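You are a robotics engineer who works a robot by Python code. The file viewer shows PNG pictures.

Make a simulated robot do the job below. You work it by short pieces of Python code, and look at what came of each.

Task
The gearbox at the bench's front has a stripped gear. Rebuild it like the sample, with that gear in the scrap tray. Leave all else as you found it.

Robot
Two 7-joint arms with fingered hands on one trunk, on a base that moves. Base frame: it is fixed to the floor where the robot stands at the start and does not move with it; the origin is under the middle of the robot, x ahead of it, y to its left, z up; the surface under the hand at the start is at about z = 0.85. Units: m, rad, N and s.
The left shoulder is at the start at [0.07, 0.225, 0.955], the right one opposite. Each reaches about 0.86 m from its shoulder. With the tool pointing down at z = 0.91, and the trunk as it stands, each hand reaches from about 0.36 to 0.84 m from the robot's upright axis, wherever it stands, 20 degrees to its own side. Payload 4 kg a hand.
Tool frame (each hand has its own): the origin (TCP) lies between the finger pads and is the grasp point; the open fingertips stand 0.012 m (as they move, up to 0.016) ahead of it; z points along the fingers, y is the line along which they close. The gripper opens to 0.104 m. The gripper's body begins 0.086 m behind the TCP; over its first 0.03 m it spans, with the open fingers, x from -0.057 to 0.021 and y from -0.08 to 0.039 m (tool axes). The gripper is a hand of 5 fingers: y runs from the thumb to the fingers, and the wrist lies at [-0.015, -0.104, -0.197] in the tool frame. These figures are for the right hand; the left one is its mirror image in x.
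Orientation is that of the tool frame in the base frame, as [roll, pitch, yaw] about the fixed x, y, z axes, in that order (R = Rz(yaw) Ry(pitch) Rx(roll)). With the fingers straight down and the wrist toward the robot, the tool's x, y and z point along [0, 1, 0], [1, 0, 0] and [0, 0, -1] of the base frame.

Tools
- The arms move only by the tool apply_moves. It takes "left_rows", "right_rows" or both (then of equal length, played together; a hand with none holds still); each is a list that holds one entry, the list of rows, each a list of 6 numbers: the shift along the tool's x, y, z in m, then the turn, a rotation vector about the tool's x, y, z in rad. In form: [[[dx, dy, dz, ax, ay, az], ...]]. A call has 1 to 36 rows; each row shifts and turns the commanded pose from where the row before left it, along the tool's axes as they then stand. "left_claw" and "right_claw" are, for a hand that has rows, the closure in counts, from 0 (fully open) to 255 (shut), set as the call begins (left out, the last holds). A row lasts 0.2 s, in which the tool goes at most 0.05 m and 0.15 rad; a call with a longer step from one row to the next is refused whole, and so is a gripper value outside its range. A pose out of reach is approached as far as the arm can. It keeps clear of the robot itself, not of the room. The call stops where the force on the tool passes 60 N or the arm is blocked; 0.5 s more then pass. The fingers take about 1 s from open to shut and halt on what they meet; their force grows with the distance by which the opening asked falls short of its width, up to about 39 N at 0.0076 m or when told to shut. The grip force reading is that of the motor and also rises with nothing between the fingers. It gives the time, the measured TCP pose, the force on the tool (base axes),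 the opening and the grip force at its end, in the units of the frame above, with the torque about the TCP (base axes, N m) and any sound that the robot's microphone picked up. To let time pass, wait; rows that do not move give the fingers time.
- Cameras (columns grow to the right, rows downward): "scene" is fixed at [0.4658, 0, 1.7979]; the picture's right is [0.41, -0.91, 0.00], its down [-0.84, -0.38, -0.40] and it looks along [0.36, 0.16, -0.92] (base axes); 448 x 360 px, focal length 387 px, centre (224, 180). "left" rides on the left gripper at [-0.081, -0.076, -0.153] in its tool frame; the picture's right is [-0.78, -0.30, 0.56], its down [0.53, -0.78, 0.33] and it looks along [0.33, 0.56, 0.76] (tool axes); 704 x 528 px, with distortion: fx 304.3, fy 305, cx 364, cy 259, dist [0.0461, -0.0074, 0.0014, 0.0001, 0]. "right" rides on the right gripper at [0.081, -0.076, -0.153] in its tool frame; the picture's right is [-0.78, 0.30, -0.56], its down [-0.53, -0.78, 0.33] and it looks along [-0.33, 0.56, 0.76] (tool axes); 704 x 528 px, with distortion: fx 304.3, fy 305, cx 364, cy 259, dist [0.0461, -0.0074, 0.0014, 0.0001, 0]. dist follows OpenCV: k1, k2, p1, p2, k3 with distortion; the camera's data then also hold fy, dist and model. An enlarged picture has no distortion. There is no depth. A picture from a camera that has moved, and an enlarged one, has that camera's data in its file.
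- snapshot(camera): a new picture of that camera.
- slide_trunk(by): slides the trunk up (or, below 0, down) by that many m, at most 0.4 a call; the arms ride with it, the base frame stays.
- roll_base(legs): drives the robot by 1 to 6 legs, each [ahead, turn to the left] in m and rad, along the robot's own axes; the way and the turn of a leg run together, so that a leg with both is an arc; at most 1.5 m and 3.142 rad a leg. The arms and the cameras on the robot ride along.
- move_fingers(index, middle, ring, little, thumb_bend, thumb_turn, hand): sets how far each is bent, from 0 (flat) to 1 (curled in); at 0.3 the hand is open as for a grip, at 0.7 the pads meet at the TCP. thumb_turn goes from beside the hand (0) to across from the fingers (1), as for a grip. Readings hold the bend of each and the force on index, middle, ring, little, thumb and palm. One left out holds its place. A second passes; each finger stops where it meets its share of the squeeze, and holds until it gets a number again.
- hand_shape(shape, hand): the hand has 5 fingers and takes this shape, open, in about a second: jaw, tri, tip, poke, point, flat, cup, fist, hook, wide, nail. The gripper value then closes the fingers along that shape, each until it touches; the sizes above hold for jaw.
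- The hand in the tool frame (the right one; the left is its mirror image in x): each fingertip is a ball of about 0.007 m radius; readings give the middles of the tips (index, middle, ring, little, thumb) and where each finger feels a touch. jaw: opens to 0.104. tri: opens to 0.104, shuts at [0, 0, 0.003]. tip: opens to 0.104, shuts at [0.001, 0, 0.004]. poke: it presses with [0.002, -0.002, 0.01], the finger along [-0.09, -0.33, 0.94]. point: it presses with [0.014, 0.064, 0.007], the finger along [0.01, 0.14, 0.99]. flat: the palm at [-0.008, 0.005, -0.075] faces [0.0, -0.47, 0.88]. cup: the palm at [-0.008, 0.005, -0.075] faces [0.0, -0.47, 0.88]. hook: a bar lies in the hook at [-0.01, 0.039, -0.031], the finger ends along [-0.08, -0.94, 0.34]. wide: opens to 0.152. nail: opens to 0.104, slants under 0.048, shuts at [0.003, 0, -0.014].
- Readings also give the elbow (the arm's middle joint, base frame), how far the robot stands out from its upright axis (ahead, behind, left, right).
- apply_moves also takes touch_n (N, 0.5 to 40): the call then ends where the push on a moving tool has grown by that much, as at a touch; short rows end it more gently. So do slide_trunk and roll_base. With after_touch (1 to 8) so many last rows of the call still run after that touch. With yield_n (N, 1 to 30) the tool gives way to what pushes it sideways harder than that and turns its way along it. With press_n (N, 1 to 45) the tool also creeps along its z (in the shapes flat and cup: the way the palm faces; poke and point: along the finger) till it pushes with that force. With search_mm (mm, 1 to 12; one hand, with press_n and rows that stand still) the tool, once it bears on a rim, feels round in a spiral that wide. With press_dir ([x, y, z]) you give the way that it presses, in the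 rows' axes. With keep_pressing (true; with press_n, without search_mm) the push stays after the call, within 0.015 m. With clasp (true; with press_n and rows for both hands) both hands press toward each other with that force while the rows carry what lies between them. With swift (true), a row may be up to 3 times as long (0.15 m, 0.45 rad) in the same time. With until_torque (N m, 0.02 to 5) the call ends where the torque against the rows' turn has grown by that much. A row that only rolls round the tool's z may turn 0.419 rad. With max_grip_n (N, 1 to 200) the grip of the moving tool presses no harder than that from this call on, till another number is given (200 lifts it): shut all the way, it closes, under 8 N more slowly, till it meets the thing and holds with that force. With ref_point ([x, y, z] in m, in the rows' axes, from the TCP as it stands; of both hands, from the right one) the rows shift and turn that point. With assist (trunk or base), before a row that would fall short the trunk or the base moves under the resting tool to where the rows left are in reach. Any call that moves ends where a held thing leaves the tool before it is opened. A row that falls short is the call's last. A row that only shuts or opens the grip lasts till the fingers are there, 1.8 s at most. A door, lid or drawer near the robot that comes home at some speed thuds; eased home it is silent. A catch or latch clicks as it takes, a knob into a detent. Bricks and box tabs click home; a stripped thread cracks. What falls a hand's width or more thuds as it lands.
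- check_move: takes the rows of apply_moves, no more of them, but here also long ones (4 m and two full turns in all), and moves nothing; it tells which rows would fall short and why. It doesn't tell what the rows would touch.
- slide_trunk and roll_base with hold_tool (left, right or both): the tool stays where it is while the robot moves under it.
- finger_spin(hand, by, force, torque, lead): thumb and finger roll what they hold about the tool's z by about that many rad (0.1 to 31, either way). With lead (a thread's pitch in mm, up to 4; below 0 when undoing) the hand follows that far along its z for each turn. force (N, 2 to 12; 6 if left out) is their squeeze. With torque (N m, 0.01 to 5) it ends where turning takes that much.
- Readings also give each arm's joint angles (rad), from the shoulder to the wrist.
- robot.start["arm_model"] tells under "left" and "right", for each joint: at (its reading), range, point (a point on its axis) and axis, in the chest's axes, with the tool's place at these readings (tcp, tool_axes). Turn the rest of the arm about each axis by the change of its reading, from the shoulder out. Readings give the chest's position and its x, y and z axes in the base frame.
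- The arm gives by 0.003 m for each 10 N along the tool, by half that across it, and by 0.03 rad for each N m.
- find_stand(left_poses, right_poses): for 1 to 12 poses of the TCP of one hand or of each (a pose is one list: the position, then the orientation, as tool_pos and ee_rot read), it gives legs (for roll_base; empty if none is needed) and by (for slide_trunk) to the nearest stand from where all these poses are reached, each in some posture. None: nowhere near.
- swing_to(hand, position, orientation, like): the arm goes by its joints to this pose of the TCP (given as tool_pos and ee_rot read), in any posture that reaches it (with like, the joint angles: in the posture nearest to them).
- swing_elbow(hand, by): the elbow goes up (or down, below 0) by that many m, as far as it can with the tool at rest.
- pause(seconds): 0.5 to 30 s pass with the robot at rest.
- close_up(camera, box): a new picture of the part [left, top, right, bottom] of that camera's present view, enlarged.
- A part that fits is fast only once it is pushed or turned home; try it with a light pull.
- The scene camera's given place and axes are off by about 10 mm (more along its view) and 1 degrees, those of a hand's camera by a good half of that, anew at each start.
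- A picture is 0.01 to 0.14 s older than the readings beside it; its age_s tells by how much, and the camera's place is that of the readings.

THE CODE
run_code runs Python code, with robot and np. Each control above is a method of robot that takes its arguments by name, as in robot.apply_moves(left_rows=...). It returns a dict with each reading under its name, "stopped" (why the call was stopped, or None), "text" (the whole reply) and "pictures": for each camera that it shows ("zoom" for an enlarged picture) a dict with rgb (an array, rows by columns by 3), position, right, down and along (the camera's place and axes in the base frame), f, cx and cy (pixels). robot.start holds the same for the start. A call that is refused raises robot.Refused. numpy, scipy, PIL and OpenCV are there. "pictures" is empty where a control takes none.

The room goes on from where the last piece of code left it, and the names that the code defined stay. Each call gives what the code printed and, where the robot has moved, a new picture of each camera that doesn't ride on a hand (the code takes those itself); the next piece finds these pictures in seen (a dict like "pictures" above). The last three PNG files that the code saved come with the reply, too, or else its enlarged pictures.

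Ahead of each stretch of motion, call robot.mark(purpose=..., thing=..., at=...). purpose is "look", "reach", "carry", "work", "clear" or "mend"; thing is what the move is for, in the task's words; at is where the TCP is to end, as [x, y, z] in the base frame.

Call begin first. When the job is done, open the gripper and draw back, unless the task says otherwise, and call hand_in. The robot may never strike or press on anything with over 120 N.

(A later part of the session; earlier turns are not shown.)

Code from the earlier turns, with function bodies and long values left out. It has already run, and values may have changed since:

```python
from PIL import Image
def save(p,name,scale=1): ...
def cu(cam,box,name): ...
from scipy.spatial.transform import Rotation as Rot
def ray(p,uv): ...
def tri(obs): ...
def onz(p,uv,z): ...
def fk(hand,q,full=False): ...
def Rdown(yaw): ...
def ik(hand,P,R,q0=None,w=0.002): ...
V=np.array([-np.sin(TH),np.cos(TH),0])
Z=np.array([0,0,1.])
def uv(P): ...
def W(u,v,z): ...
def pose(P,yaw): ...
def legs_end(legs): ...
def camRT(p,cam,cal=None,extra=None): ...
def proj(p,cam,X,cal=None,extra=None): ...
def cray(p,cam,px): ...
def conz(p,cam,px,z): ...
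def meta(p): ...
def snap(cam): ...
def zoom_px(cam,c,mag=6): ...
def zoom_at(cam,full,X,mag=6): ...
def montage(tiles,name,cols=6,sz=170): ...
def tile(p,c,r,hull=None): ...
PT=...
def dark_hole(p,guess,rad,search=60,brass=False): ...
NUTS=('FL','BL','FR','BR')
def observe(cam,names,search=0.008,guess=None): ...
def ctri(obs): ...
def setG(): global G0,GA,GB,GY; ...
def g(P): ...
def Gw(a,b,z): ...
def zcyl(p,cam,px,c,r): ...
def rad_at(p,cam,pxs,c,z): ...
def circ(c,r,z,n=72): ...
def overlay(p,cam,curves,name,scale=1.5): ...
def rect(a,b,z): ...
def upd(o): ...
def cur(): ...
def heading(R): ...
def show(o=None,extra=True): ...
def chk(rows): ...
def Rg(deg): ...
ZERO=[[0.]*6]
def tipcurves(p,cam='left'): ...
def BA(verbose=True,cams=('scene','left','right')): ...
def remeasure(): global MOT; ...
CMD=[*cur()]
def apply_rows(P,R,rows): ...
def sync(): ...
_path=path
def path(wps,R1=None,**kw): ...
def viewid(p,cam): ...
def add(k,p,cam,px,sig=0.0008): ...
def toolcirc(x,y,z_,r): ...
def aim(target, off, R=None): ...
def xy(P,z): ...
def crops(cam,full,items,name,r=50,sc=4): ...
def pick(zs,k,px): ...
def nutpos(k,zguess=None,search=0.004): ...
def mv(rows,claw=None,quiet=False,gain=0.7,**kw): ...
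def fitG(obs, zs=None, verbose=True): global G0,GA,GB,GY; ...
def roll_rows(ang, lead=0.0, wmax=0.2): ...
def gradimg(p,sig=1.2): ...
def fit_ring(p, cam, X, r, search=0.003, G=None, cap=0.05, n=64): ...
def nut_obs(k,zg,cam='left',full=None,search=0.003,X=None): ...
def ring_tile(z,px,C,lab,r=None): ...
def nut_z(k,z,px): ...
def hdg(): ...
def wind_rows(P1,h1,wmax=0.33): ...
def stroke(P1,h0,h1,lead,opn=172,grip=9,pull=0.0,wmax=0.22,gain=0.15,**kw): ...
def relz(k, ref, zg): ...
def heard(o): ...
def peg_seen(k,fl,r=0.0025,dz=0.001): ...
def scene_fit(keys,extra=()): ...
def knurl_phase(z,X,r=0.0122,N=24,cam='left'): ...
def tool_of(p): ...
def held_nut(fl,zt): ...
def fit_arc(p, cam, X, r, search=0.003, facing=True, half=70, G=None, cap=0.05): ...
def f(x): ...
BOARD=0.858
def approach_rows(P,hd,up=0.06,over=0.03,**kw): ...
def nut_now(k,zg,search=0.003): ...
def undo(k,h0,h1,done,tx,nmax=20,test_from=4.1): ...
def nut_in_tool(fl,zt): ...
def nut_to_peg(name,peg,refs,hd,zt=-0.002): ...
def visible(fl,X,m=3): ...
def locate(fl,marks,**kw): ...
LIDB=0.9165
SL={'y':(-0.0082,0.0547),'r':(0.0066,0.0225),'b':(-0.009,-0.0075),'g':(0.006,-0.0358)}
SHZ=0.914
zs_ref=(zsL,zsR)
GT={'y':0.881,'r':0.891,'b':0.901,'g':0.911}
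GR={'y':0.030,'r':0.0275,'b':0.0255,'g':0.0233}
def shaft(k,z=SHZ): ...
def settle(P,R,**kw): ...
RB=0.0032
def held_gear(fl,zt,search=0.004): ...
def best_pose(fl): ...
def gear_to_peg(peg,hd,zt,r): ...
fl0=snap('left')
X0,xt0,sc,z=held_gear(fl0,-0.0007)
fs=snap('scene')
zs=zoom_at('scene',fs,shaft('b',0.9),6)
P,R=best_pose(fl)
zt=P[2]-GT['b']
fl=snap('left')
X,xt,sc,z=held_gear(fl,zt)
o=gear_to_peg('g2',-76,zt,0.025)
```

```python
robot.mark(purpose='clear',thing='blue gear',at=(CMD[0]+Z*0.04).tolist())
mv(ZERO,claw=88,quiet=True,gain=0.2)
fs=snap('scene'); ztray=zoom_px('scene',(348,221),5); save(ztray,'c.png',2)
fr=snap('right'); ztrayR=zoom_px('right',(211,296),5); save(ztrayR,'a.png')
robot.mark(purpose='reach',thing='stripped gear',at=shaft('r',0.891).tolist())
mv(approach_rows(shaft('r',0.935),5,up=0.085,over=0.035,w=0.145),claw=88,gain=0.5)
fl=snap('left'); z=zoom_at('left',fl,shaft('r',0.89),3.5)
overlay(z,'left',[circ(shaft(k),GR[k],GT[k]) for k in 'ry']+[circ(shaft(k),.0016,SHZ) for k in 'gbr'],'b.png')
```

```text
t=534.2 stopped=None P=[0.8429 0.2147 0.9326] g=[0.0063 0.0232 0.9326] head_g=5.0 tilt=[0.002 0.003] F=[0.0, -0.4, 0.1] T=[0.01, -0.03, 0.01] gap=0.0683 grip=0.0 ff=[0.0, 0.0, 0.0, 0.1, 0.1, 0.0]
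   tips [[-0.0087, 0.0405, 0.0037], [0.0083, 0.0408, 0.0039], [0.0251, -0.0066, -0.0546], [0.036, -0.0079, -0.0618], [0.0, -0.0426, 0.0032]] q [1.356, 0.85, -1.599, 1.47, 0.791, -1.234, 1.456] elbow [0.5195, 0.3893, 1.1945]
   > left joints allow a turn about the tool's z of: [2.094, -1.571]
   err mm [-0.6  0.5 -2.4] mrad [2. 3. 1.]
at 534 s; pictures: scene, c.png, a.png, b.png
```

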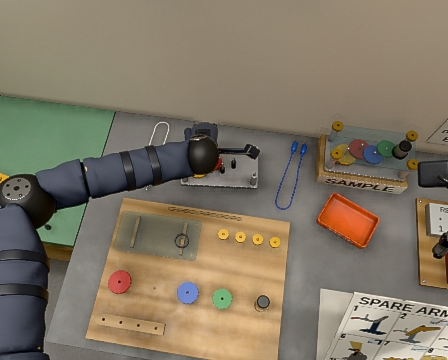

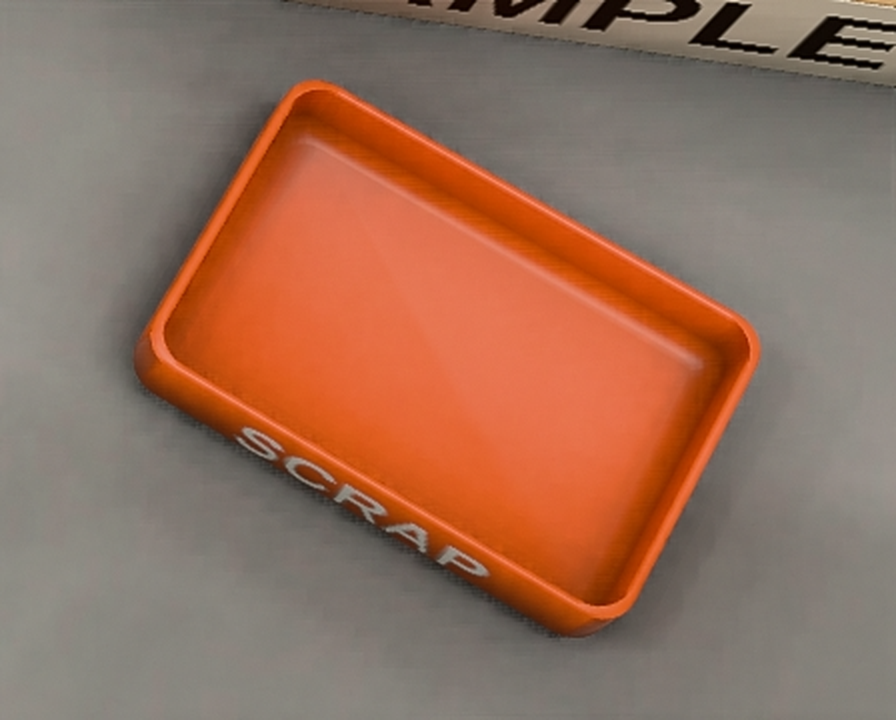

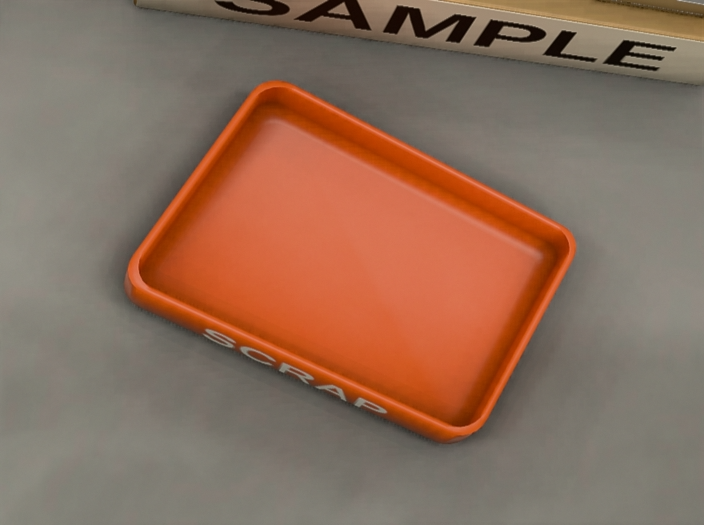

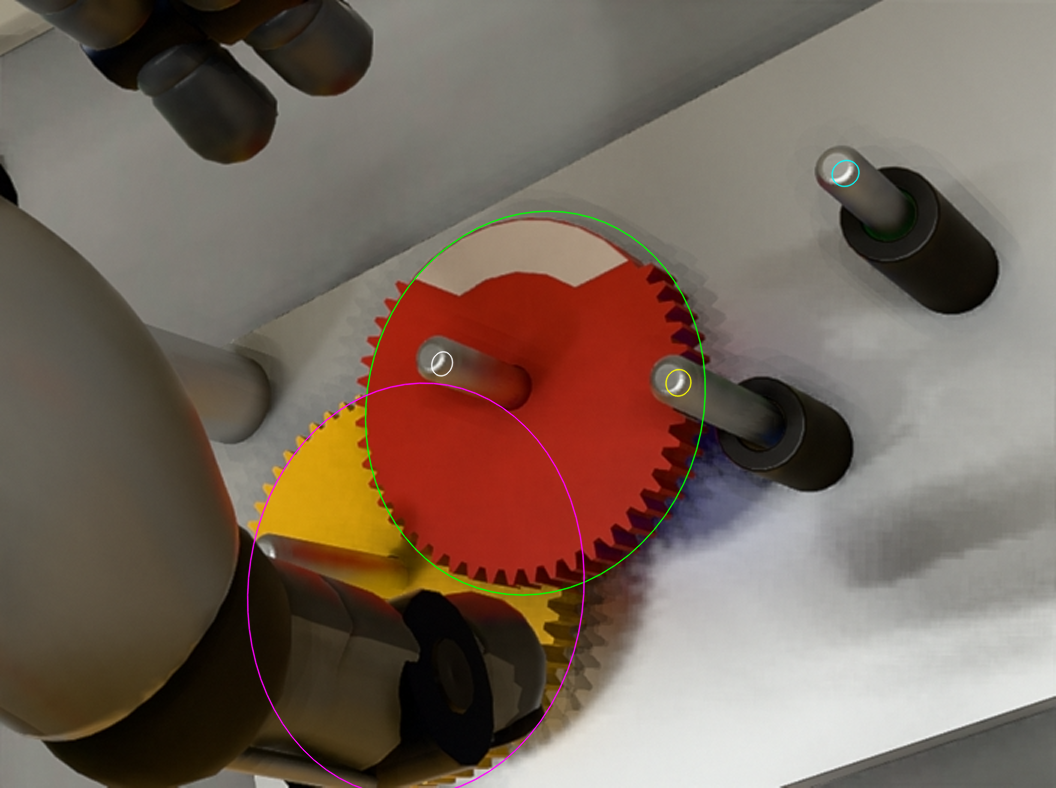

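```python
TC=[]
for a,b in [((305,82),(268,82)),((759,344),(575,239)),((618,613),(472,431)),((150,345),(130,268))]:
    X,e=ctri([(ztray,'scene',np.array(a)/2),(ztrayR,'right',b)]); TC.append(X); print(X,uv(X),e)
TC=np.array(TC); TRAY=TC.mean(0); la=(TC[1]-TC[0]+TC[2]-TC[3])/2; sa=(TC[0]-TC[3]+TC[1]-TC[2])/2; print(TRAY,uv(TRAY),np.linalg.norm(la),np.linalg.norm(sa),'long axis vs gearbox',np.degrees(np.arctan2(la[1],la[0])-GY))
settle(shaft('r',0.8918),Rg(5),gain=0.5)
o=mv(ZERO*3,claw=255,max_grip_n=10,gain=0); assert 0.038<o['left_finger_gap']<0.054
fl=snap('left'); P,R=best_pose(fl); zt=P[2]-GT['r']; print('zt',zt)
robot.mark(purpose='carry',thing='stripped gear',at=xy(TRAY,0.873).tolist())
o=mv(path([CMD[0]+Z*0.048],v=0.005,acc=0.003),touch_n=4,gain=0.3); assert not o['stopped']
fl=snap('left'); X,xt,sc,z=held_gear(fl,zt); print(xt,sc); overlay(z,'left',[circ(X,RB,X[2]),circ(X,0.027,X[2])],'c.png',1.5)
lu=la/np.linalg.norm(la)
for hd in(-65,-75,-85):
    tp=TRAY-lu*0.008
    rows=path([xy(CMD[0],0.975),xy(tp,0.97)+V*0.05,xy(tp,0.91),xy(tp,0.872)],Rg(hd),blend=0.035,v=0.04,w=0.145,rspan=(0.05,0.8)); print(hd); chk(rows)
```

```text
[ 0.8991 -0.1029  0.8718] [ 0.8359 -0.3468  0.8718] [0.1, 0.1]
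[ 0.8845 -0.2295  0.8611] [ 0.787  -0.4644  0.8611] [0.6, 0.6]
[ 0.7964 -0.213   0.8797] [ 0.7069 -0.4242  0.8797] [0.1, 0.1]
[ 0.8202 -0.09    0.8641] [ 0.7637 -0.3126  0.8641] [1.0, 1.0]
[ 0.8501 -0.1589  0.8692] [ 0.7734 -0.387   0.8692] 0.12627644579396133 0.08495014616272284 long axis vs gearbox -120.28805794775487
t=535.7 stopped=None P=[0.8443 0.2137 0.8912] g=[0.0072 0.0218 0.8912] head_g=5.0 tilt=[0.002 0.003] F=[0.1, -0.1, 0.1] T=[-0.01, 0.01, 0.02] gap=0.0683 grip=0.0 ff=[0.0, 0.0, 0.1, 0.0, 0.0, 0.0]
   tips [[-0.0087, 0.0405, 0.0037], [0.0083, 0.0408, 0.0039], [0.0251, -0.0066, -0.0546], [0.036, -0.0079, -0.0618], [0.0, -0.0426, 0.0032]] q [1.281, 0.815, -1.606, 1.408, 0.737, -1.168, 1.491] elbow [0.521, 0.3806, 1.1756]
   > left joints allow a turn about the tool's z of: [0.873, -1.396]
   err mm [ 0.8 -0.5 -0.6] mrad [2. 3. 1.]
t=537.8 stopped=None P=[0.8445 0.2138 0.8913] g=[0.0074 0.0218 0.8913] head_g=5.0 tilt=[0.003 0.001] F=[0.8, 0.8, 0.1] T=[-0.02, -0.05, -0.01] gap=0.0439 grip=10.3 ff=[4.8, 4.7, 0.1, 0.0, 9.1, 0.0]
   tips [[-0.0093, 0.0281, 0.0031], [0.0087, 0.0293, 0.0041], [0.0248, -0.0066, -0.0629], [0.0356, -0.0086, -0.0687], [-0.0009, -0.0309, 0.0028]] q [1.281, 0.815, -1.606, 1.408, 0.737, -1.168, 1.491] elbow [0.521, 0.3806, 1.1756]
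   > left_mean force: [0.23, 0.15, 0.17]
   > left_touch: [[-0.0083, 0.0248, 0.0036], [0.0075, 0.0236, 0.0039], -, -, [0.0003, -0.0262, 0.0034]]
   > left joints allow a turn about the tool's z of: [0.873, -1.396]
   err mm [ 0.6 -0.1 -0.2] mrad [-1.  1.  0.]
zt 0.0007033951037480612
t=540.3 stopped=None P=[0.8437 0.2134 0.9409] g=[0.0065 0.0217 0.9409] head_g=5.0 tilt=[0.003 0.001] F=[0.0, -0.1, -0.8] T=[0.03, 0.01, -0.01] gap=0.0437 grip=9.8 ff=[4.8, 4.8, 0.1, 0.0, 9.6, 0.0]
   tips [[-0.0093, 0.0281, 0.0031], [0.0087, 0.0293, 0.0041], [0.0248, -0.0052, -0.0657], [0.0372, -0.0056, -0.0711], [-0.0011, -0.0312, 0.0026]] q [1.367, 0.853, -1.592, 1.475, 0.798, -1.246, 1.447] elbow [0.5194, 0.385, 1.195]
   > left_touch: [[-0.0078, 0.0228, 0.0042], [0.0072, 0.0239, 0.0043], -, -, [-0.0001, -0.026, 0.0028]]
   > left joints allow a turn about the tool's z of: [2.094, -1.571]
   err mm [-0.2 -0.5  1.4] mrad [-1.  1.  0.]
[0.0011 0.     0.0007] 0.9999993436164432
-65
15 rows; every row is in reach
left fingertips at the last pose, as now bent (base frame): [[0.866, -0.176, 0.87], [0.879, -0.164, 0.87], [0.866, -0.129, 0.939], [0.873, -0.119, 0.944], [0.829, -0.13, 0.87]]
-75
16 rows; every row is in reach
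left fingertips at the last pose, as now bent (base frame): [[0.861, -0.179, 0.869], [0.876, -0.169, 0.869], [0.869, -0.132, 0.939], [0.878, -0.124, 0.944], [0.833, -0.127, 0.87]]
-85
18 rows; every row is in reach
left fingertips at the last pose, as now bent (base frame): [[0.857, -0.18, 0.87], [0.873, -0.173, 0.87], [0.872, -0.135, 0.94], [0.882, -0.129, 0.945], [0.837, -0.123, 0.871]]
at 540 s; pictures: scene, c.png
```

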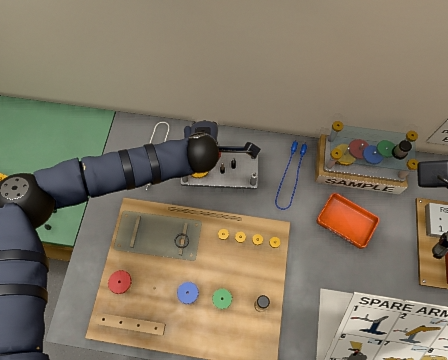

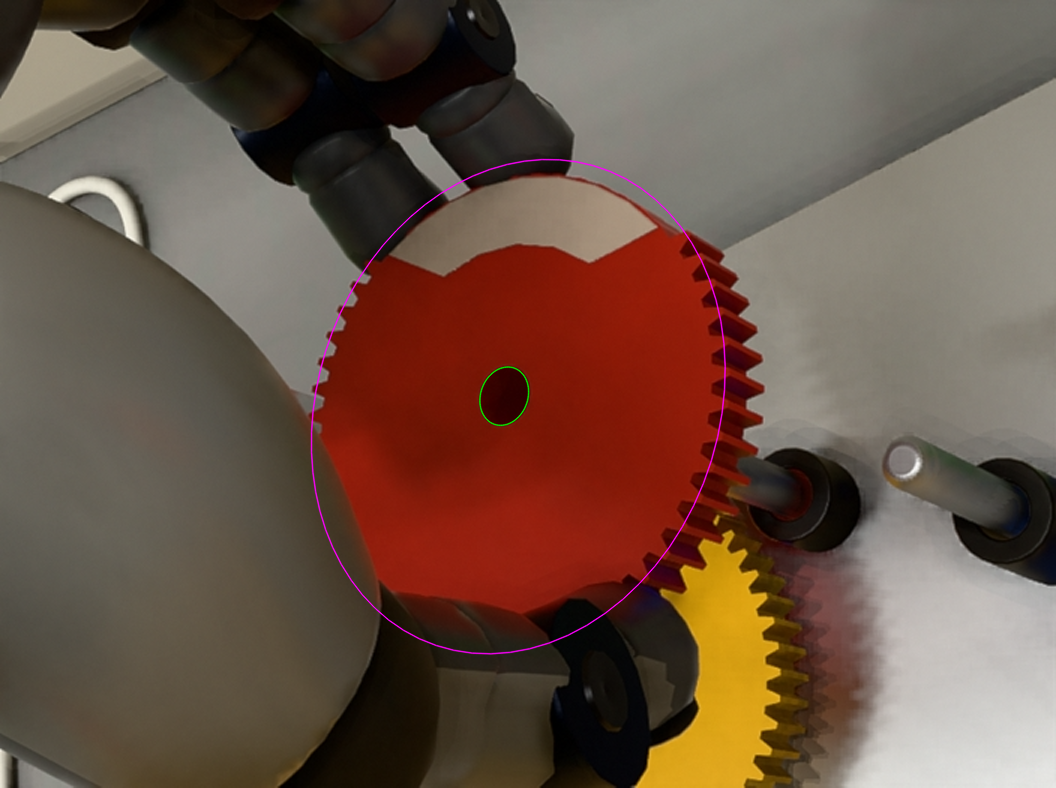

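```python
tp=TRAY-lu*0.006
mv(path([xy(CMD[0],0.975),xy(tp,0.97)+V*0.05,xy(tp,0.905)],Rg(-82),blend=0.035,v=0.04,w=0.145,rspan=(0.05,0.9)),gain=0.5)
fl=snap('left'); z=zoom_at('left',fl,xy(tp,0.88),2); overlay(z,'left',[np.r_[TC,TC[:1]]*[1,1,0]+Z*0.872,circ(tp,0.027,0.871)],'b.png'); save(fl,'l.png')
fs=snap('scene'); zsL=zoom_at('scene',fs,Gw(0,0.03,0.9),6); overlay(zsL,'scene',[circ(shaft(k),.0016,SHZ) for k in SL]+[circ(PT[k],.0075,LIDB) for k in NUTS],'c.png',2)
```

```text
t=544.1 stopped=None P=[ 0.852  -0.1529  0.9053] g=[-0.1202 -0.3221  0.9053] head_g=-81.9 tilt=[-0.003 -0.003] F=[0.5, -0.2, 0.0] T=[-0.01, 0.01, 0.01] gap=0.0428 grip=10.2 ff=[4.7, 4.6, 0.0, 0.0, 9.2, 0.0]
   tips [[-0.0093, 0.0281, 0.0031], [0.0087, 0.0293, 0.0041], [0.0247, -0.0043, -0.0645], [0.0372, -0.0056, -0.0711], [-0.0011, -0.0312, 0.0026]] q [1.285, 0.016, -1.393, 0.534, 1.573, -0.815, -0.499] elbow [0.566, 0.1256, 1.1577]
   > left_touch: [[-0.0084, 0.0243, 0.0037], [0.0065, 0.0243, 0.0038], -, -, [-0.0016, -0.0263, 0.003]]
   > left joints allow a turn about the tool's z of: [0.0, -1.396]
   err mm [1.  0.  0.3] mrad [-4.  1. -3.]
at 544 s; pictures: scene, b.png, l.png, c.png
```

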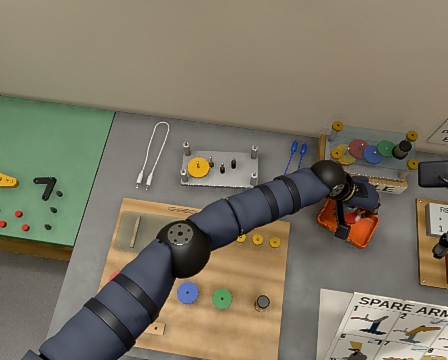

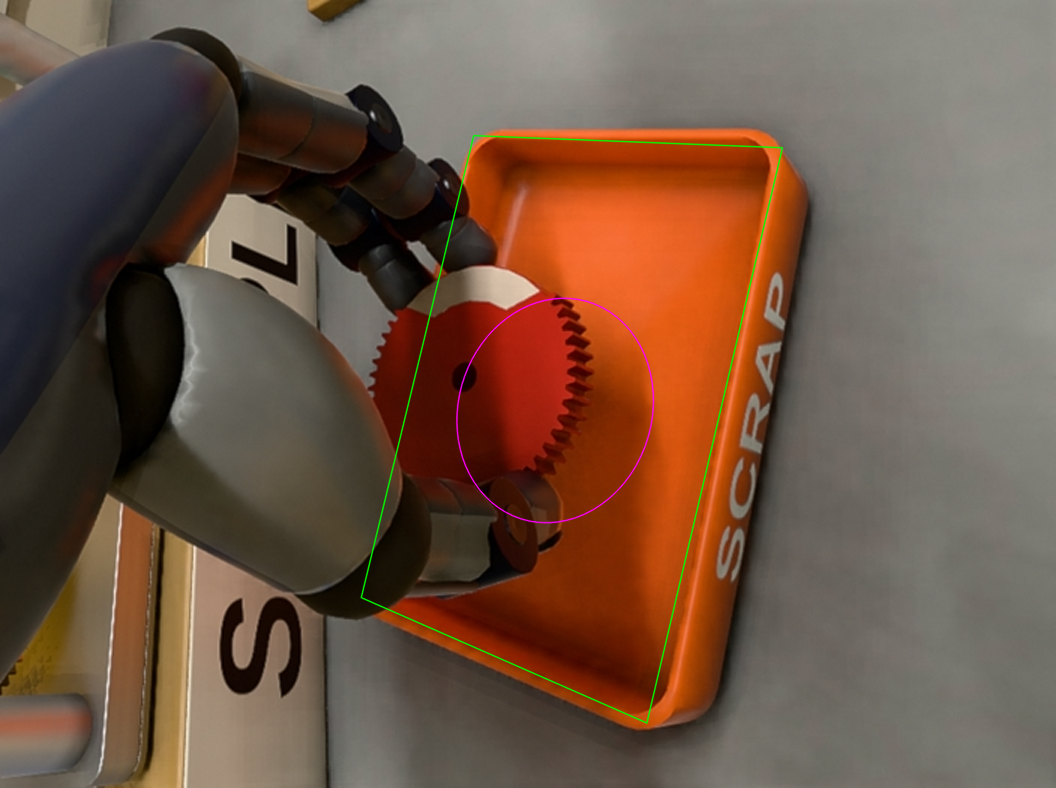

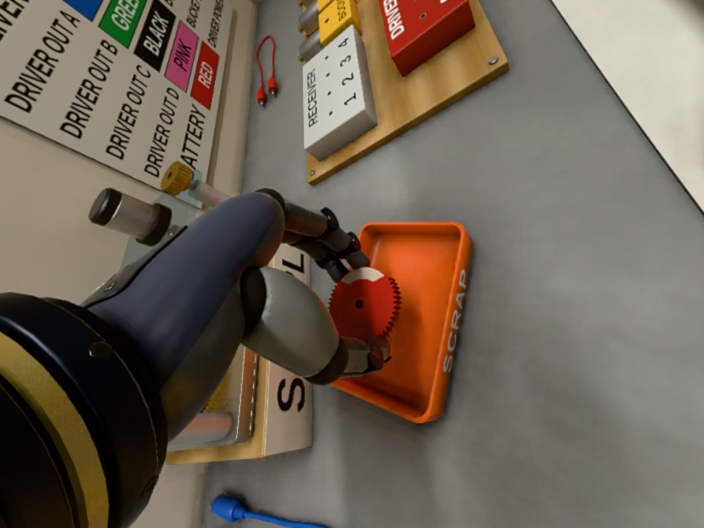

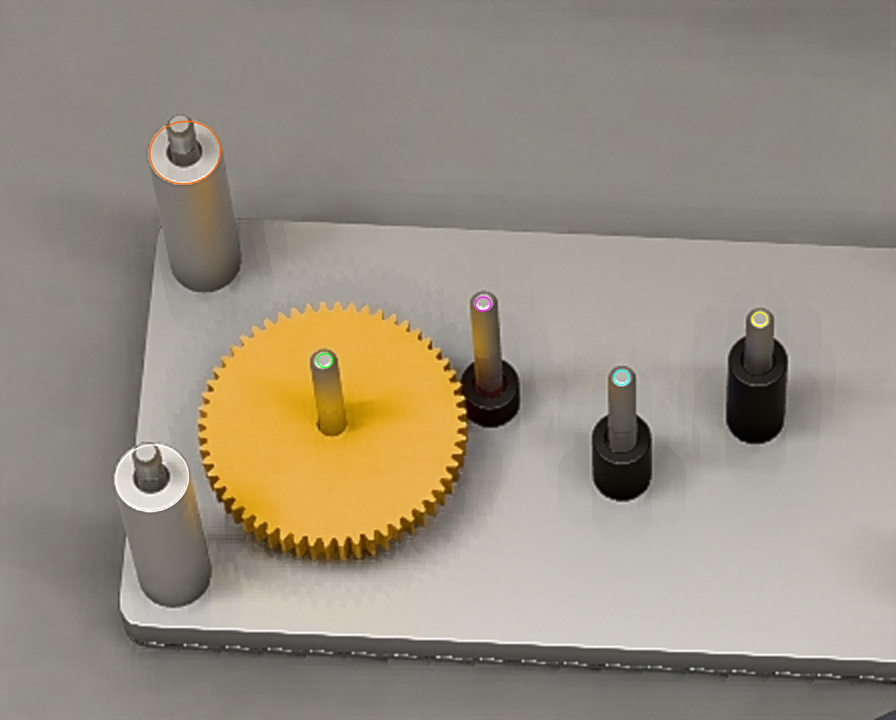

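```python
o=mv(path([xy(tp,0.867)],Rg(-82),v=0.005,acc=0.003)+ZERO,touch_n=2.5)
assert cur()[0][2]<0.879
robot.mark(purpose='clear',thing='stripped gear',at=(CMD[0]+Z*0.06).tolist())
mv(ZERO,claw=112,quiet=True,gain=0.2)
fl=snap('left'); z=zoom_at('left',fl,xy(tp,0.87),2.5); save(z,'b.png')
robot.mark(purpose='reach',thing='spare gear',at=xy(PT['spare'],0.877).tolist())
hov=xy(PT['spare'],0.915)
rows=path([xy(CMD[0],0.975),xy(hov,0.975)+np.array([0.06,-0.06,0]),hov],Rg(-72),blend=0.05,v=0.045,w=0.145,rspan=(0.1,0.9)); st=apply_rows(*CMD,rows); chk(rows+_path([xy(hov,0.877)],start=st))
```

```text
t=546.4 stopped=stopped in row 9 (left hand): the force on the tool changed by as much as was asked; the commanded pose now lies on the row's line, as far along as the tool got P=[ 0.8518 -0.1532  0.8734] g=[-0.1205 -0.3223  0.8734] head_g=-81.9 tilt=[-0.002 -0.004] F=[0.2, -0.6, -1.0] T=[0.01, -0.03, -0.01] gap=0.0428 grip=10.5 ff=[4.9, 4.8, 0.1, 0.0, 9.3, 0.0]
   tips [[-0.0093, 0.0281, 0.0031], [0.0087, 0.0293, 0.0041], [0.0247, -0.0043, -0.0645], [0.0372, -0.0056, -0.0711], [-0.0011, -0.0312, 0.0026]] q [1.237, -0.059, -1.344, 0.375, 1.593, -0.784, -0.632] elbow [0.5553, 0.1028, 1.1439]
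   > left_touch: [[-0.008, 0.0226, 0.0033], [0.0073, 0.0239, 0.0044], -, -, [-0.0001, -0.0259, 0.0029]]
   > left joints allow a turn about the tool's z of: [0.0, 0.0]
   > stopped in row 9 (left hand): the force on the tool changed by as much as was asked; the commanded pose now lies on the row's line, as far along as the tool got
   err mm [ 0.8 -0.3  6.4] mrad [-4.  3. -3.]
22 rows; every row is in reach
left fingertips at the last pose, as now bent (base frame): [[0.499, 0.247, 0.874], [0.513, 0.258, 0.874], [0.498, 0.301, 0.935], [0.507, 0.31, 0.942], [0.46, 0.309, 0.875]]
at 548 s; pictures: scene, b.png
```

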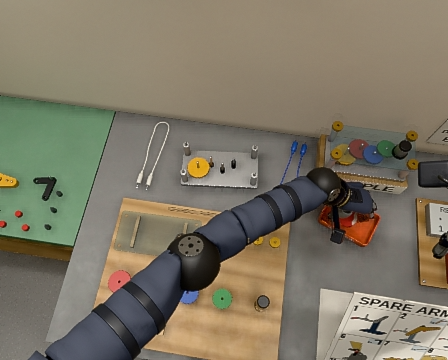

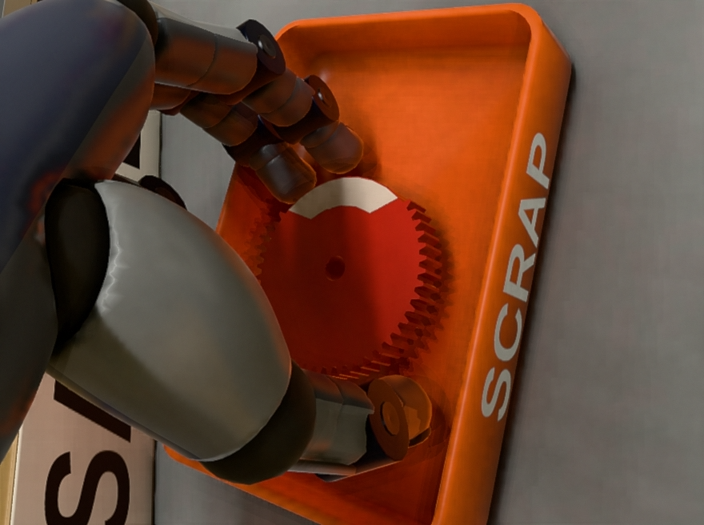

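```python
mv(rows,gain=0.5)
fl=snap('left'); X=PT['spare'].copy(); z=zoom_at('left',fl,X,4); px,sc,C=fit_ring(z,'left',X,RB,0.003); Xs=conz(z,'left',px,X[2]); print(Xs,PT['spare'],sc)
overlay(z,'left',[circ(Xs,RB,X[2]),circ(Xs,0.027,X[2])],'b.png')
fs=snap('scene'); zt_=zoom_px('scene',(348,221),5); save(zt_,'c.png',1.5)
```

```text
t=551.9 stopped=None P=[0.4836 0.2806 0.9166] g=[-0.3038  0.2164  0.9166] head_g=-72.1 tilt=[-0. -0.] F=[0.2, -0.1, -1.5] T=[0.06, -0.02, 0.02] gap=0.0579 grip=0.0 ff=[0.0, 0.0, 0.1, 0.1, 0.0, 0.0]
   tips [[-0.009, 0.0356, 0.004], [0.0086, 0.0357, 0.0043], [0.0247, -0.0075, -0.0555], [0.036, -0.0083, -0.0623], [-0.0009, -0.0367, 0.0026]] q [1.049, 1.932, -1.752, 2.368, 1.468, -0.356, -0.403] elbow [0.2261, 0.5223, 1.294]
   > left joints allow a turn about the tool's z of: [0.0, 0.0]
   err mm [1.2 1.5 1.6] mrad [-1. -0.  1.]
[0.4826 0.2807 0.8769] [0.4824 0.2791 0.8769] 0.9999998822217565
at 552 s; pictures: scene, b.png, c.png
```

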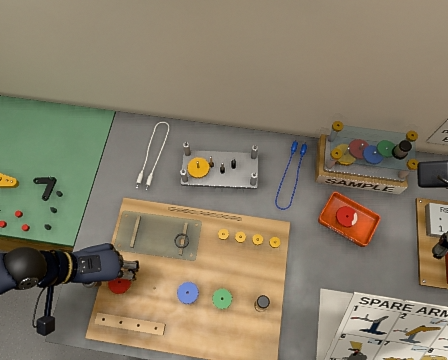

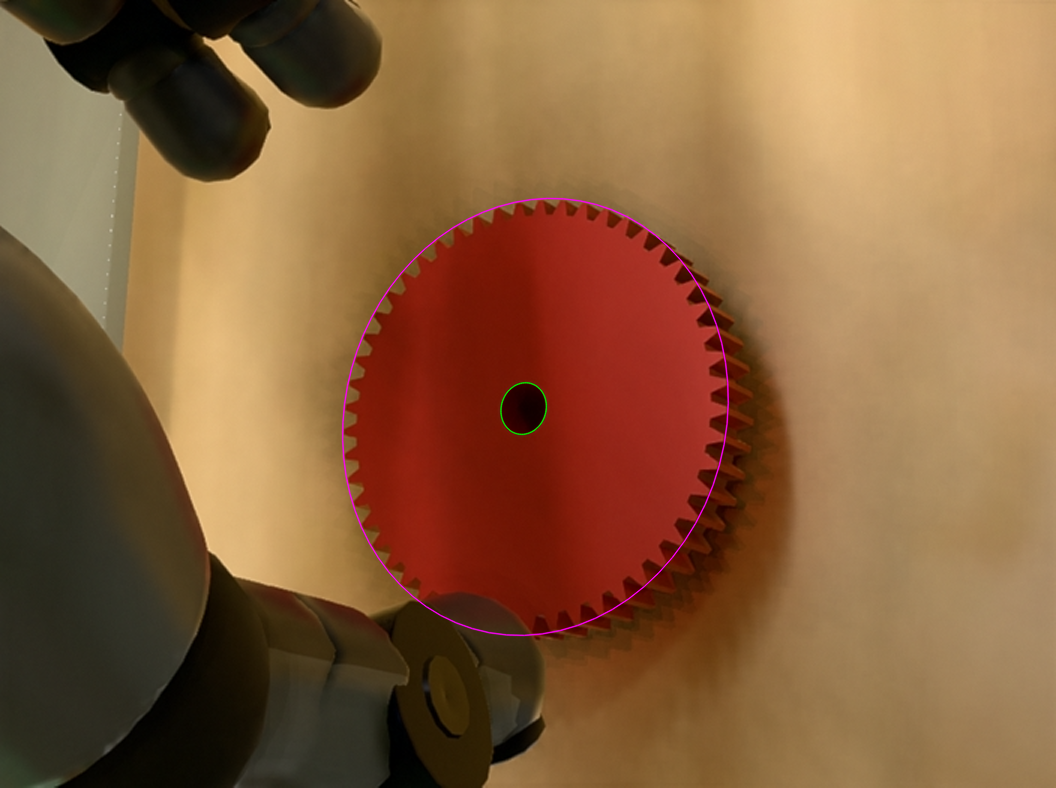

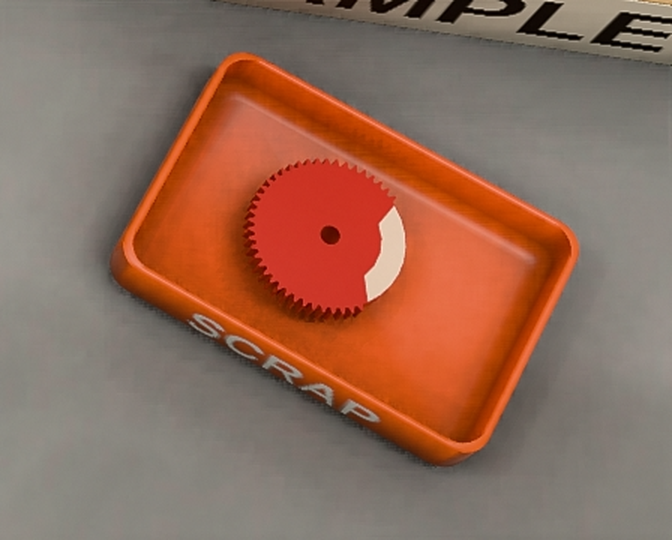

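```python
tg=0.5*(Xs+PT['spare'])
settle(xy(tg,0.8770),Rg(-72),claw=88,gain=0.5)
o=mv(ZERO*3,claw=255,max_grip_n=12,gain=0); assert 0.038<o['left_finger_gap']<0.054
fl=snap('left'); P,R=best_pose(fl); zt=P[2]-0.8763; print('zt',zt)
robot.mark(purpose='carry',thing='spare gear',at=shaft('r',0.891).tolist())
o=mv(path([CMD[0]+Z*0.015],v=0.005,acc=0.003),touch_n=4,gain=0.3); assert not o['stopped']
hov=shaft('r',0.914+0.018+0.010)
rows=path([xy(CMD[0],0.94)+GA*0.01,xy(hov,0.985)-GA*0.06,hov],Rg(5),blend=0.04,v=0.04,w=0.145,rspan=(0.05,0.85)); st=apply_rows(*CMD,rows); chk(rows+_path([xy(hov,0.891)],start=st))
fl=snap('left'); X,xt,sc,z=held_gear(fl,zt); print(xt,sc); overlay(z,'left',[circ(X,RB,X[2]),circ(X,0.027,X[2])],'c.png',1.5)
```

```text
t=553.3 stopped=None P=[0.4821 0.2791 0.8771] g=[-0.3057  0.2155  0.8771] head_g=-72.2 tilt=[0.001 0.003] F=[1.2, 0.3, -0.5] T=[0.03, 0.01, 0.01] gap=0.0673 grip=0.0 ff=[0.1, 0.0, 0.0, 0.1, 0.0, 0.0]
   tips [[-0.0095, 0.04, 0.0033], [0.0091, 0.0415, 0.0038], [0.0247, -0.0075, -0.0555], [0.036, -0.0083, -0.0623], [-0.0001, -0.0421, 0.0033]] q [1.023, 1.838, -1.855, 2.297, 1.283, -0.251, -0.279] elbow [0.2516, 0.5263, 1.2767]
   > left joints allow a turn about the tool's z of: [0.0, 0.0]
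   err mm [-0.4 -0.8  0.1] mrad [ 3. -2.  3.]
t=555.4 stopped=None P=[0.4824 0.2788 0.8772] g=[-0.3056  0.2151  0.8772] head_g=-72.2 tilt=[-0.001  0.002] F=[1.0, -1.4, 0.2] T=[-0.03, 0.01, 0.03] gap=0.0435 grip=11.8 ff=[6.9, 6.5, 0.2, 0.0, 11.6, 0.0]
   tips [[-0.009, 0.0291, 0.0043], [0.0085, 0.0291, 0.0043], [0.0244, -0.0065, -0.0625], [0.0366, -0.0073, -0.0683], [0.0001, -0.0308, 0.0032]] q [1.023, 1.838, -1.855, 2.297, 1.281, -0.25, -0.279] elbow [0.2516, 0.5263, 1.2767]
   > left_mean force: [0.45, -0.59, -0.04]
   > left_touch: [[-0.0066, 0.0246, 0.0035], [0.0071, 0.0236, 0.004], -, -, [0.0003, -0.025, 0.0022]]
   > left joints allow a turn about the tool's z of: [0.0, 0.0]
   err mm [ 0.1 -0.7  0.1] mrad [-1. -1.  1.]
zt 0.0009664461960756654
t=556.8 stopped=None P=[0.4821 0.2799 0.8924] g=[-0.3054  0.2163  0.8924] head_g=-72.2 tilt=[0.001 0.003] F=[-0.5, -0.4, 0.0] T=[0.0, -0.01, 0.01] gap=0.0427 grip=11.8 ff=[5.5, 6.0, 0.1, 0.1, 11.7, 0.0]
   tips [[-0.009, 0.0291, 0.0043], [0.0093, 0.0275, 0.004], [0.0252, -0.0045, -0.0645], [0.0366, -0.0047, -0.0705], [0.0001, -0.0308, 0.0032]] q [1.014, 1.874, -1.801, 2.327, 1.36, -0.286, -0.333] elbow [0.2451, 0.5225, 1.2881]
   > left_touch: [[-0.0077, 0.0234, 0.0035], [0.0078, 0.0235, 0.0044], -, -, [0.0006, -0.0261, 0.0029]]
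   > left joints allow a turn about the tool's z of: [0.0, 0.0]
   err mm [-0.2  0.4  0.3] mrad [ 1. -1.  1.]
19 rows; every row is in reach
left fingertips at the last pose, as now bent (base frame): [[0.874, 0.22, 0.886], [0.865, 0.235, 0.886], [0.829, 0.235, 0.955], [0.823, 0.245, 0.961], [0.816, 0.201, 0.887]]
[-0.0003  0.      0.001 ] 0.9995496443003412
at 557 s; pictures: scene, c.png
```

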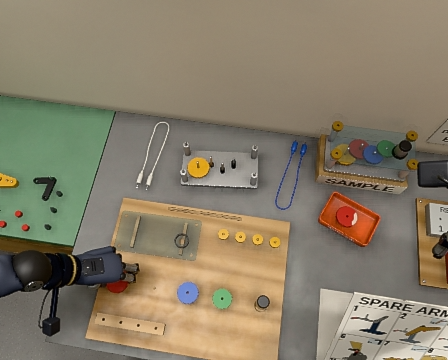

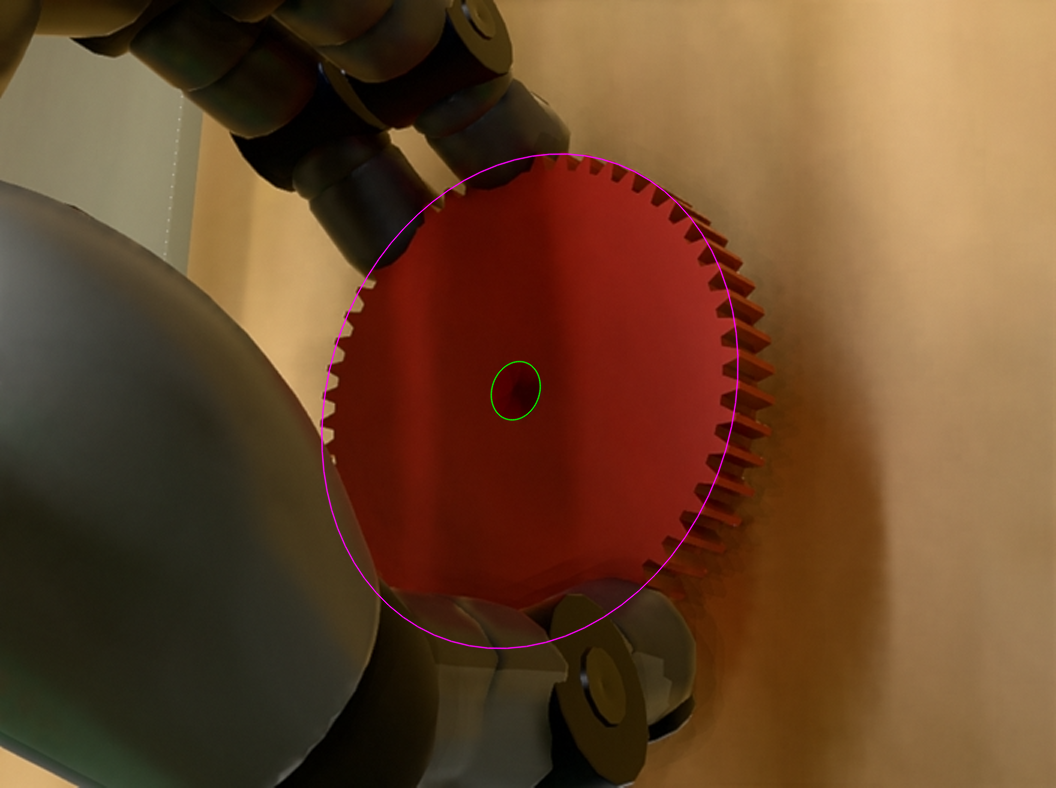

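```python
mv(rows,gain=0.5)
def gmarks(shafts='gb'): return [(k,xy(PT[k],LIDB),0.0075) for k in NUTS]+[('s'+k,shaft(k,SHZ),0.0016) for k in shafts]
fl=snap('left'); X,xt,sc,z=held_gear(fl,zt); print('in tool',xt,sc)
P,R=locate(fl,gmarks(),show_='c.png'); Pb,Rb_=best_pose(fl)
print('shift vis',shaft('r')-(P+R@(xt+[0,0,0.018])),'shift kin',shaft('r')-(Pb+Rb_@(xt+[0,0,0.018])))
overlay(z,'left',[circ(X,RB,X[2]),circ(X,0.027,X[2]),circ(shaft('r'),0.0025,SHZ),circ(shaft('b'),0.0016,SHZ)],'b.png',1.5)
```

```text
t=560.3 stopped=None P=[0.8441 0.2148 0.9413] g=[0.0074 0.0229 0.9413] head_g=5.0 tilt=[0.001 0.001] F=[-0.2, 0.0, 0.1] T=[0.02, -0.02, 0.0] gap=0.0422 grip=12.3 ff=[5.4, 6.3, 0.0, 0.0, 11.7, 0.1]
   tips [[-0.009, 0.0291, 0.0043], [0.0093, 0.0275, 0.004], [0.0252, -0.0055, -0.0644], [0.0366, -0.0047, -0.0705], [0.0001, -0.0308, 0.0032]] q [1.354, 0.852, -1.585, 1.47, 0.792, -1.241, 1.447] elbow [0.5202, 0.3852, 1.1973]
   > left_touch: [[-0.0067, 0.0243, 0.0038], [0.0084, 0.0236, 0.0032], -, -, [0.0002, -0.0256, 0.0036]]
   > left joints allow a turn about the tool's z of: [2.094, -1.571]
   err mm [ 0.6  0.6 -0.7] mrad [ 1.  1. -0.]
in tool [-0.0001 -0.0002  0.001 ] 0.9999992157228135
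  locate: pic [0.8436 0.216  0.9396] read [0.8441 0.2148 0.9413] fit [0.8435 0.2157 0.9403] n 5 res [ 0.2  0.   0.3 -0.2  0.1  0.5 -0.6 -0.  -0.2 -0.2]
shift vis [ 0.0001 -0.0014 -0.0073] shift kin [-0.0002 -0.0011 -0.0075]
at 560 s; pictures: scene, c.png, b.png
```

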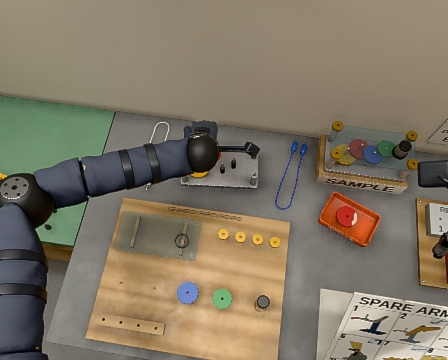

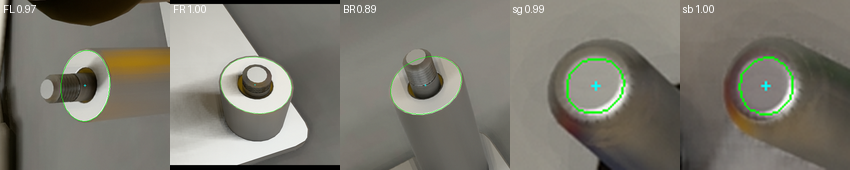

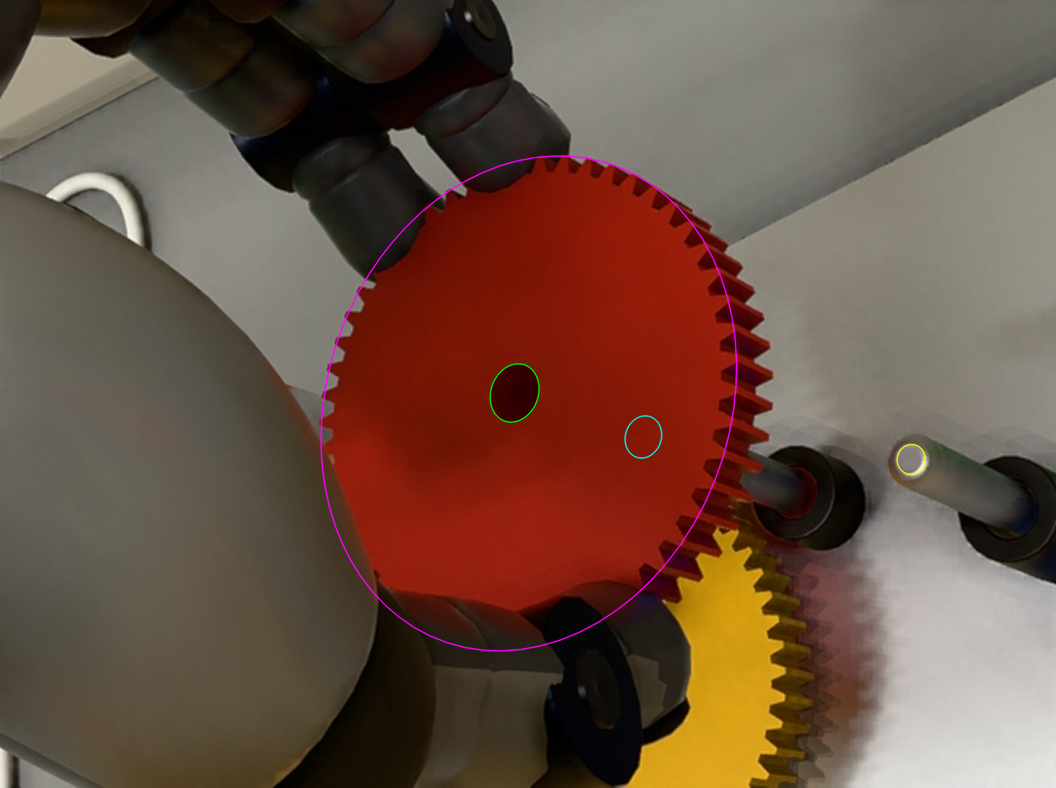

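```python
t0=CMD[0]+np.array([0,-0.0013,0]); dz=CMD[0][2]-P[2]
o=mv(path([xy(t0,t0[2]-0.004),xy(t0,0.891+zt-0.002+dz)],v=0.004,acc=0.002,blend=0.002)+ZERO*2,touch_n=3,gain=0.3)
fl=snap('left'); X,xt,sc,z=held_gear(fl,zt); print('in tool',xt,sc); P,R=locate(fl,gmarks()); print('gear top',P+R@xt,g(P+R@xt)); save(z,'b.png',1.5)
```

```text
t=563.9 stopped=stopped in row 15 (left hand): the force on the tool changed by as much as was asked; the commanded pose now lies on the row's line, as far along as the tool got P=[0.8448 0.2145 0.8932] g=[0.008  0.0223 0.8932] head_g=5.0 tilt=[0.001 0.001] F=[1.0, 0.9, 1.5] T=[0.0, 0.0, -0.04] gap=0.0422 grip=12.3 ff=[6.6, 6.4, 0.0, 0.0, 12.1, 0.1]
   tips [[-0.0082, 0.0279, 0.0044], [0.0074, 0.0294, 0.004], [0.0257, -0.0039, -0.0651], [0.0366, -0.0047, -0.0705], [0.0001, -0.0308, 0.0032]] q [1.267, 0.813, -1.592, 1.405, 0.73, -1.169, 1.487] elbow [0.5212, 0.3805, 1.1764]
   > left_touch: [[-0.0078, 0.0247, 0.0041], [0.0073, 0.0236, 0.0043], -, -, [-0.0002, -0.0267, 0.0027]]
   > left joints allow a turn about the tool's z of: [0.873, -1.396]
   > stopped in row 15 (left hand): the force on the tool changed by as much as was asked; the commanded pose now lies on the row's line, as far along as the tool got
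   err mm [1.  1.3 1.9] mrad [ 0.  0. -0.]
in tool [0.    0.    0.001] 0.7972979940043485
  locate: pic [0.8441 0.2143 0.8936] read [0.8448 0.2145 0.8932] fit [0.8435 0.214  0.893 ] n 5 res [-2.  -0.4 -0.4 -1.  -0.2 -0.2  0.5  2.   2.2  0.5]
gear top [0.8436 0.2141 0.8921] [0.0066 0.0224 0.8921]
at 564 s; pictures: scene, b.png
```

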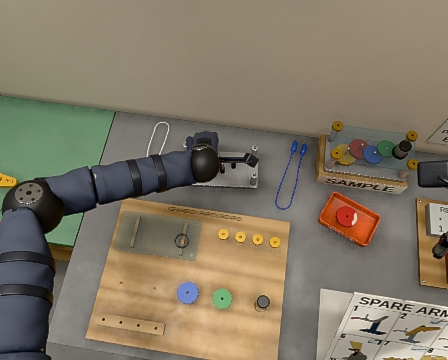

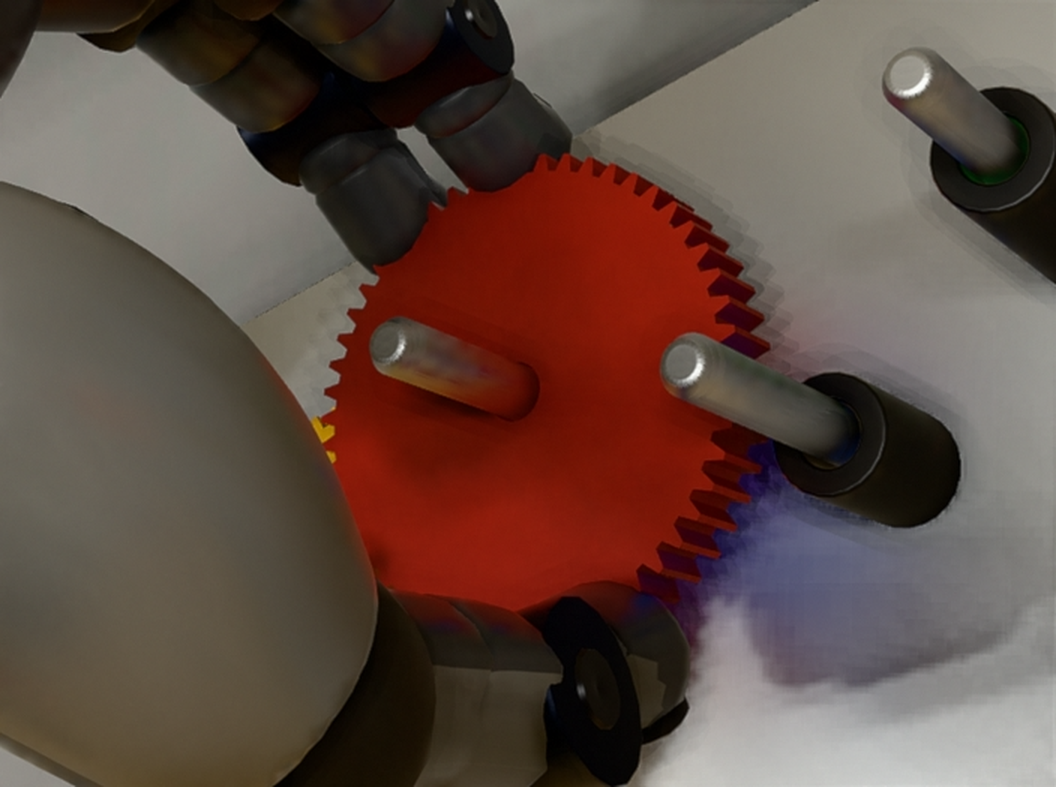

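```python
robot.mark(purpose='clear',thing='spare gear',at=(CMD[0]+Z*0.05).tolist())
mv(ZERO,claw=95,quiet=True,gain=0.2)
robot.mark(purpose='reach',thing='blue gear',at=xy(PT['g2'],0.876).tolist())
hov=xy(PT['g2'],0.91)
rows=path([xy(CMD[0],0.98),xy(hov,0.965)+GA*0.04,hov],Rg(-76),blend=0.035,v=0.045,w=0.145,rspan=(0.12,0.92)); c=robot.check_move(left_rows=[rows])['text']; print(c.split('\n')[0]); assert 'every row' in c
mv(rows,gain=0.5)
fl=snap('left'); X=xy(PT['g2'],0.8758); z=zoom_at('left',fl,X,4); px,sc,C=fit_ring(z,'left',X,RB,0.003); Xs=conz(z,'left',px,X[2]); print(Xs,PT['g2'],sc)
overlay(z,'left',[circ(Xs,RB,X[2]),circ(Xs,0.025,X[2])],'b.png',1)
def gear_h(p,cam,k,r,zs=None,teeth_gap=0.0011):
    # height at which the colour outline of the gear's top best fits a circle round its shaft
    a=p['rgb'].astype(float); out=[]
    return out
fs=snap('scene'); zsL=zoom_at('scene',fs,Gw(0,0.05,0.91),6)
im=Image.new('RGB',(1200,620)); 
for i,q in enumerate((zs_ref[0],zsL)): im.paste(Image.fromarray(q['rgb']).crop((200,110,400,317)).resize((600,620),Image.BICUBIC),(600*i,0))
im.save('c.png'); print(zs_ref[0]['cx'],zsL['cx'],zs_ref[0]['cy'],zsL['cy'])
```

```text
every row is in reach
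t=569.1 stopped=None P=[0.5251 0.1235 0.9112] g=[-0.3228  0.055   0.9112] head_g=-76.1 tilt=[-0.001 -0.001] F=[0.1, -0.8, 0.1] T=[-0.01, 0.0, -0.01] gap=0.0667 grip=0.1 ff=[0.0, 0.1, 0.1, 0.0, 0.1, 0.0]
   tips [[-0.0089, 0.0402, 0.0041], [0.0073, 0.0402, 0.0049], [0.0253, -0.0073, -0.0551], [0.0363, -0.0078, -0.0621], [0.0001, -0.0417, 0.0031]] q [1.194, 1.365, -1.791, 2.423, 0.696, -0.677, 0.59] elbow [0.3874, 0.4965, 1.2125]
   > left joints allow a turn about the tool's z of: [4.189, -0.349]
   err mm [-0.4 -1.7  1.2] mrad [-2. -0.  1.]
[0.5274 0.1247 0.8758] [0.5255 0.1252 0.8665] 0.9999518671960655
368.0 368.0 300.0 300.0
at 569 s; pictures: scene, b.png, c.png
```

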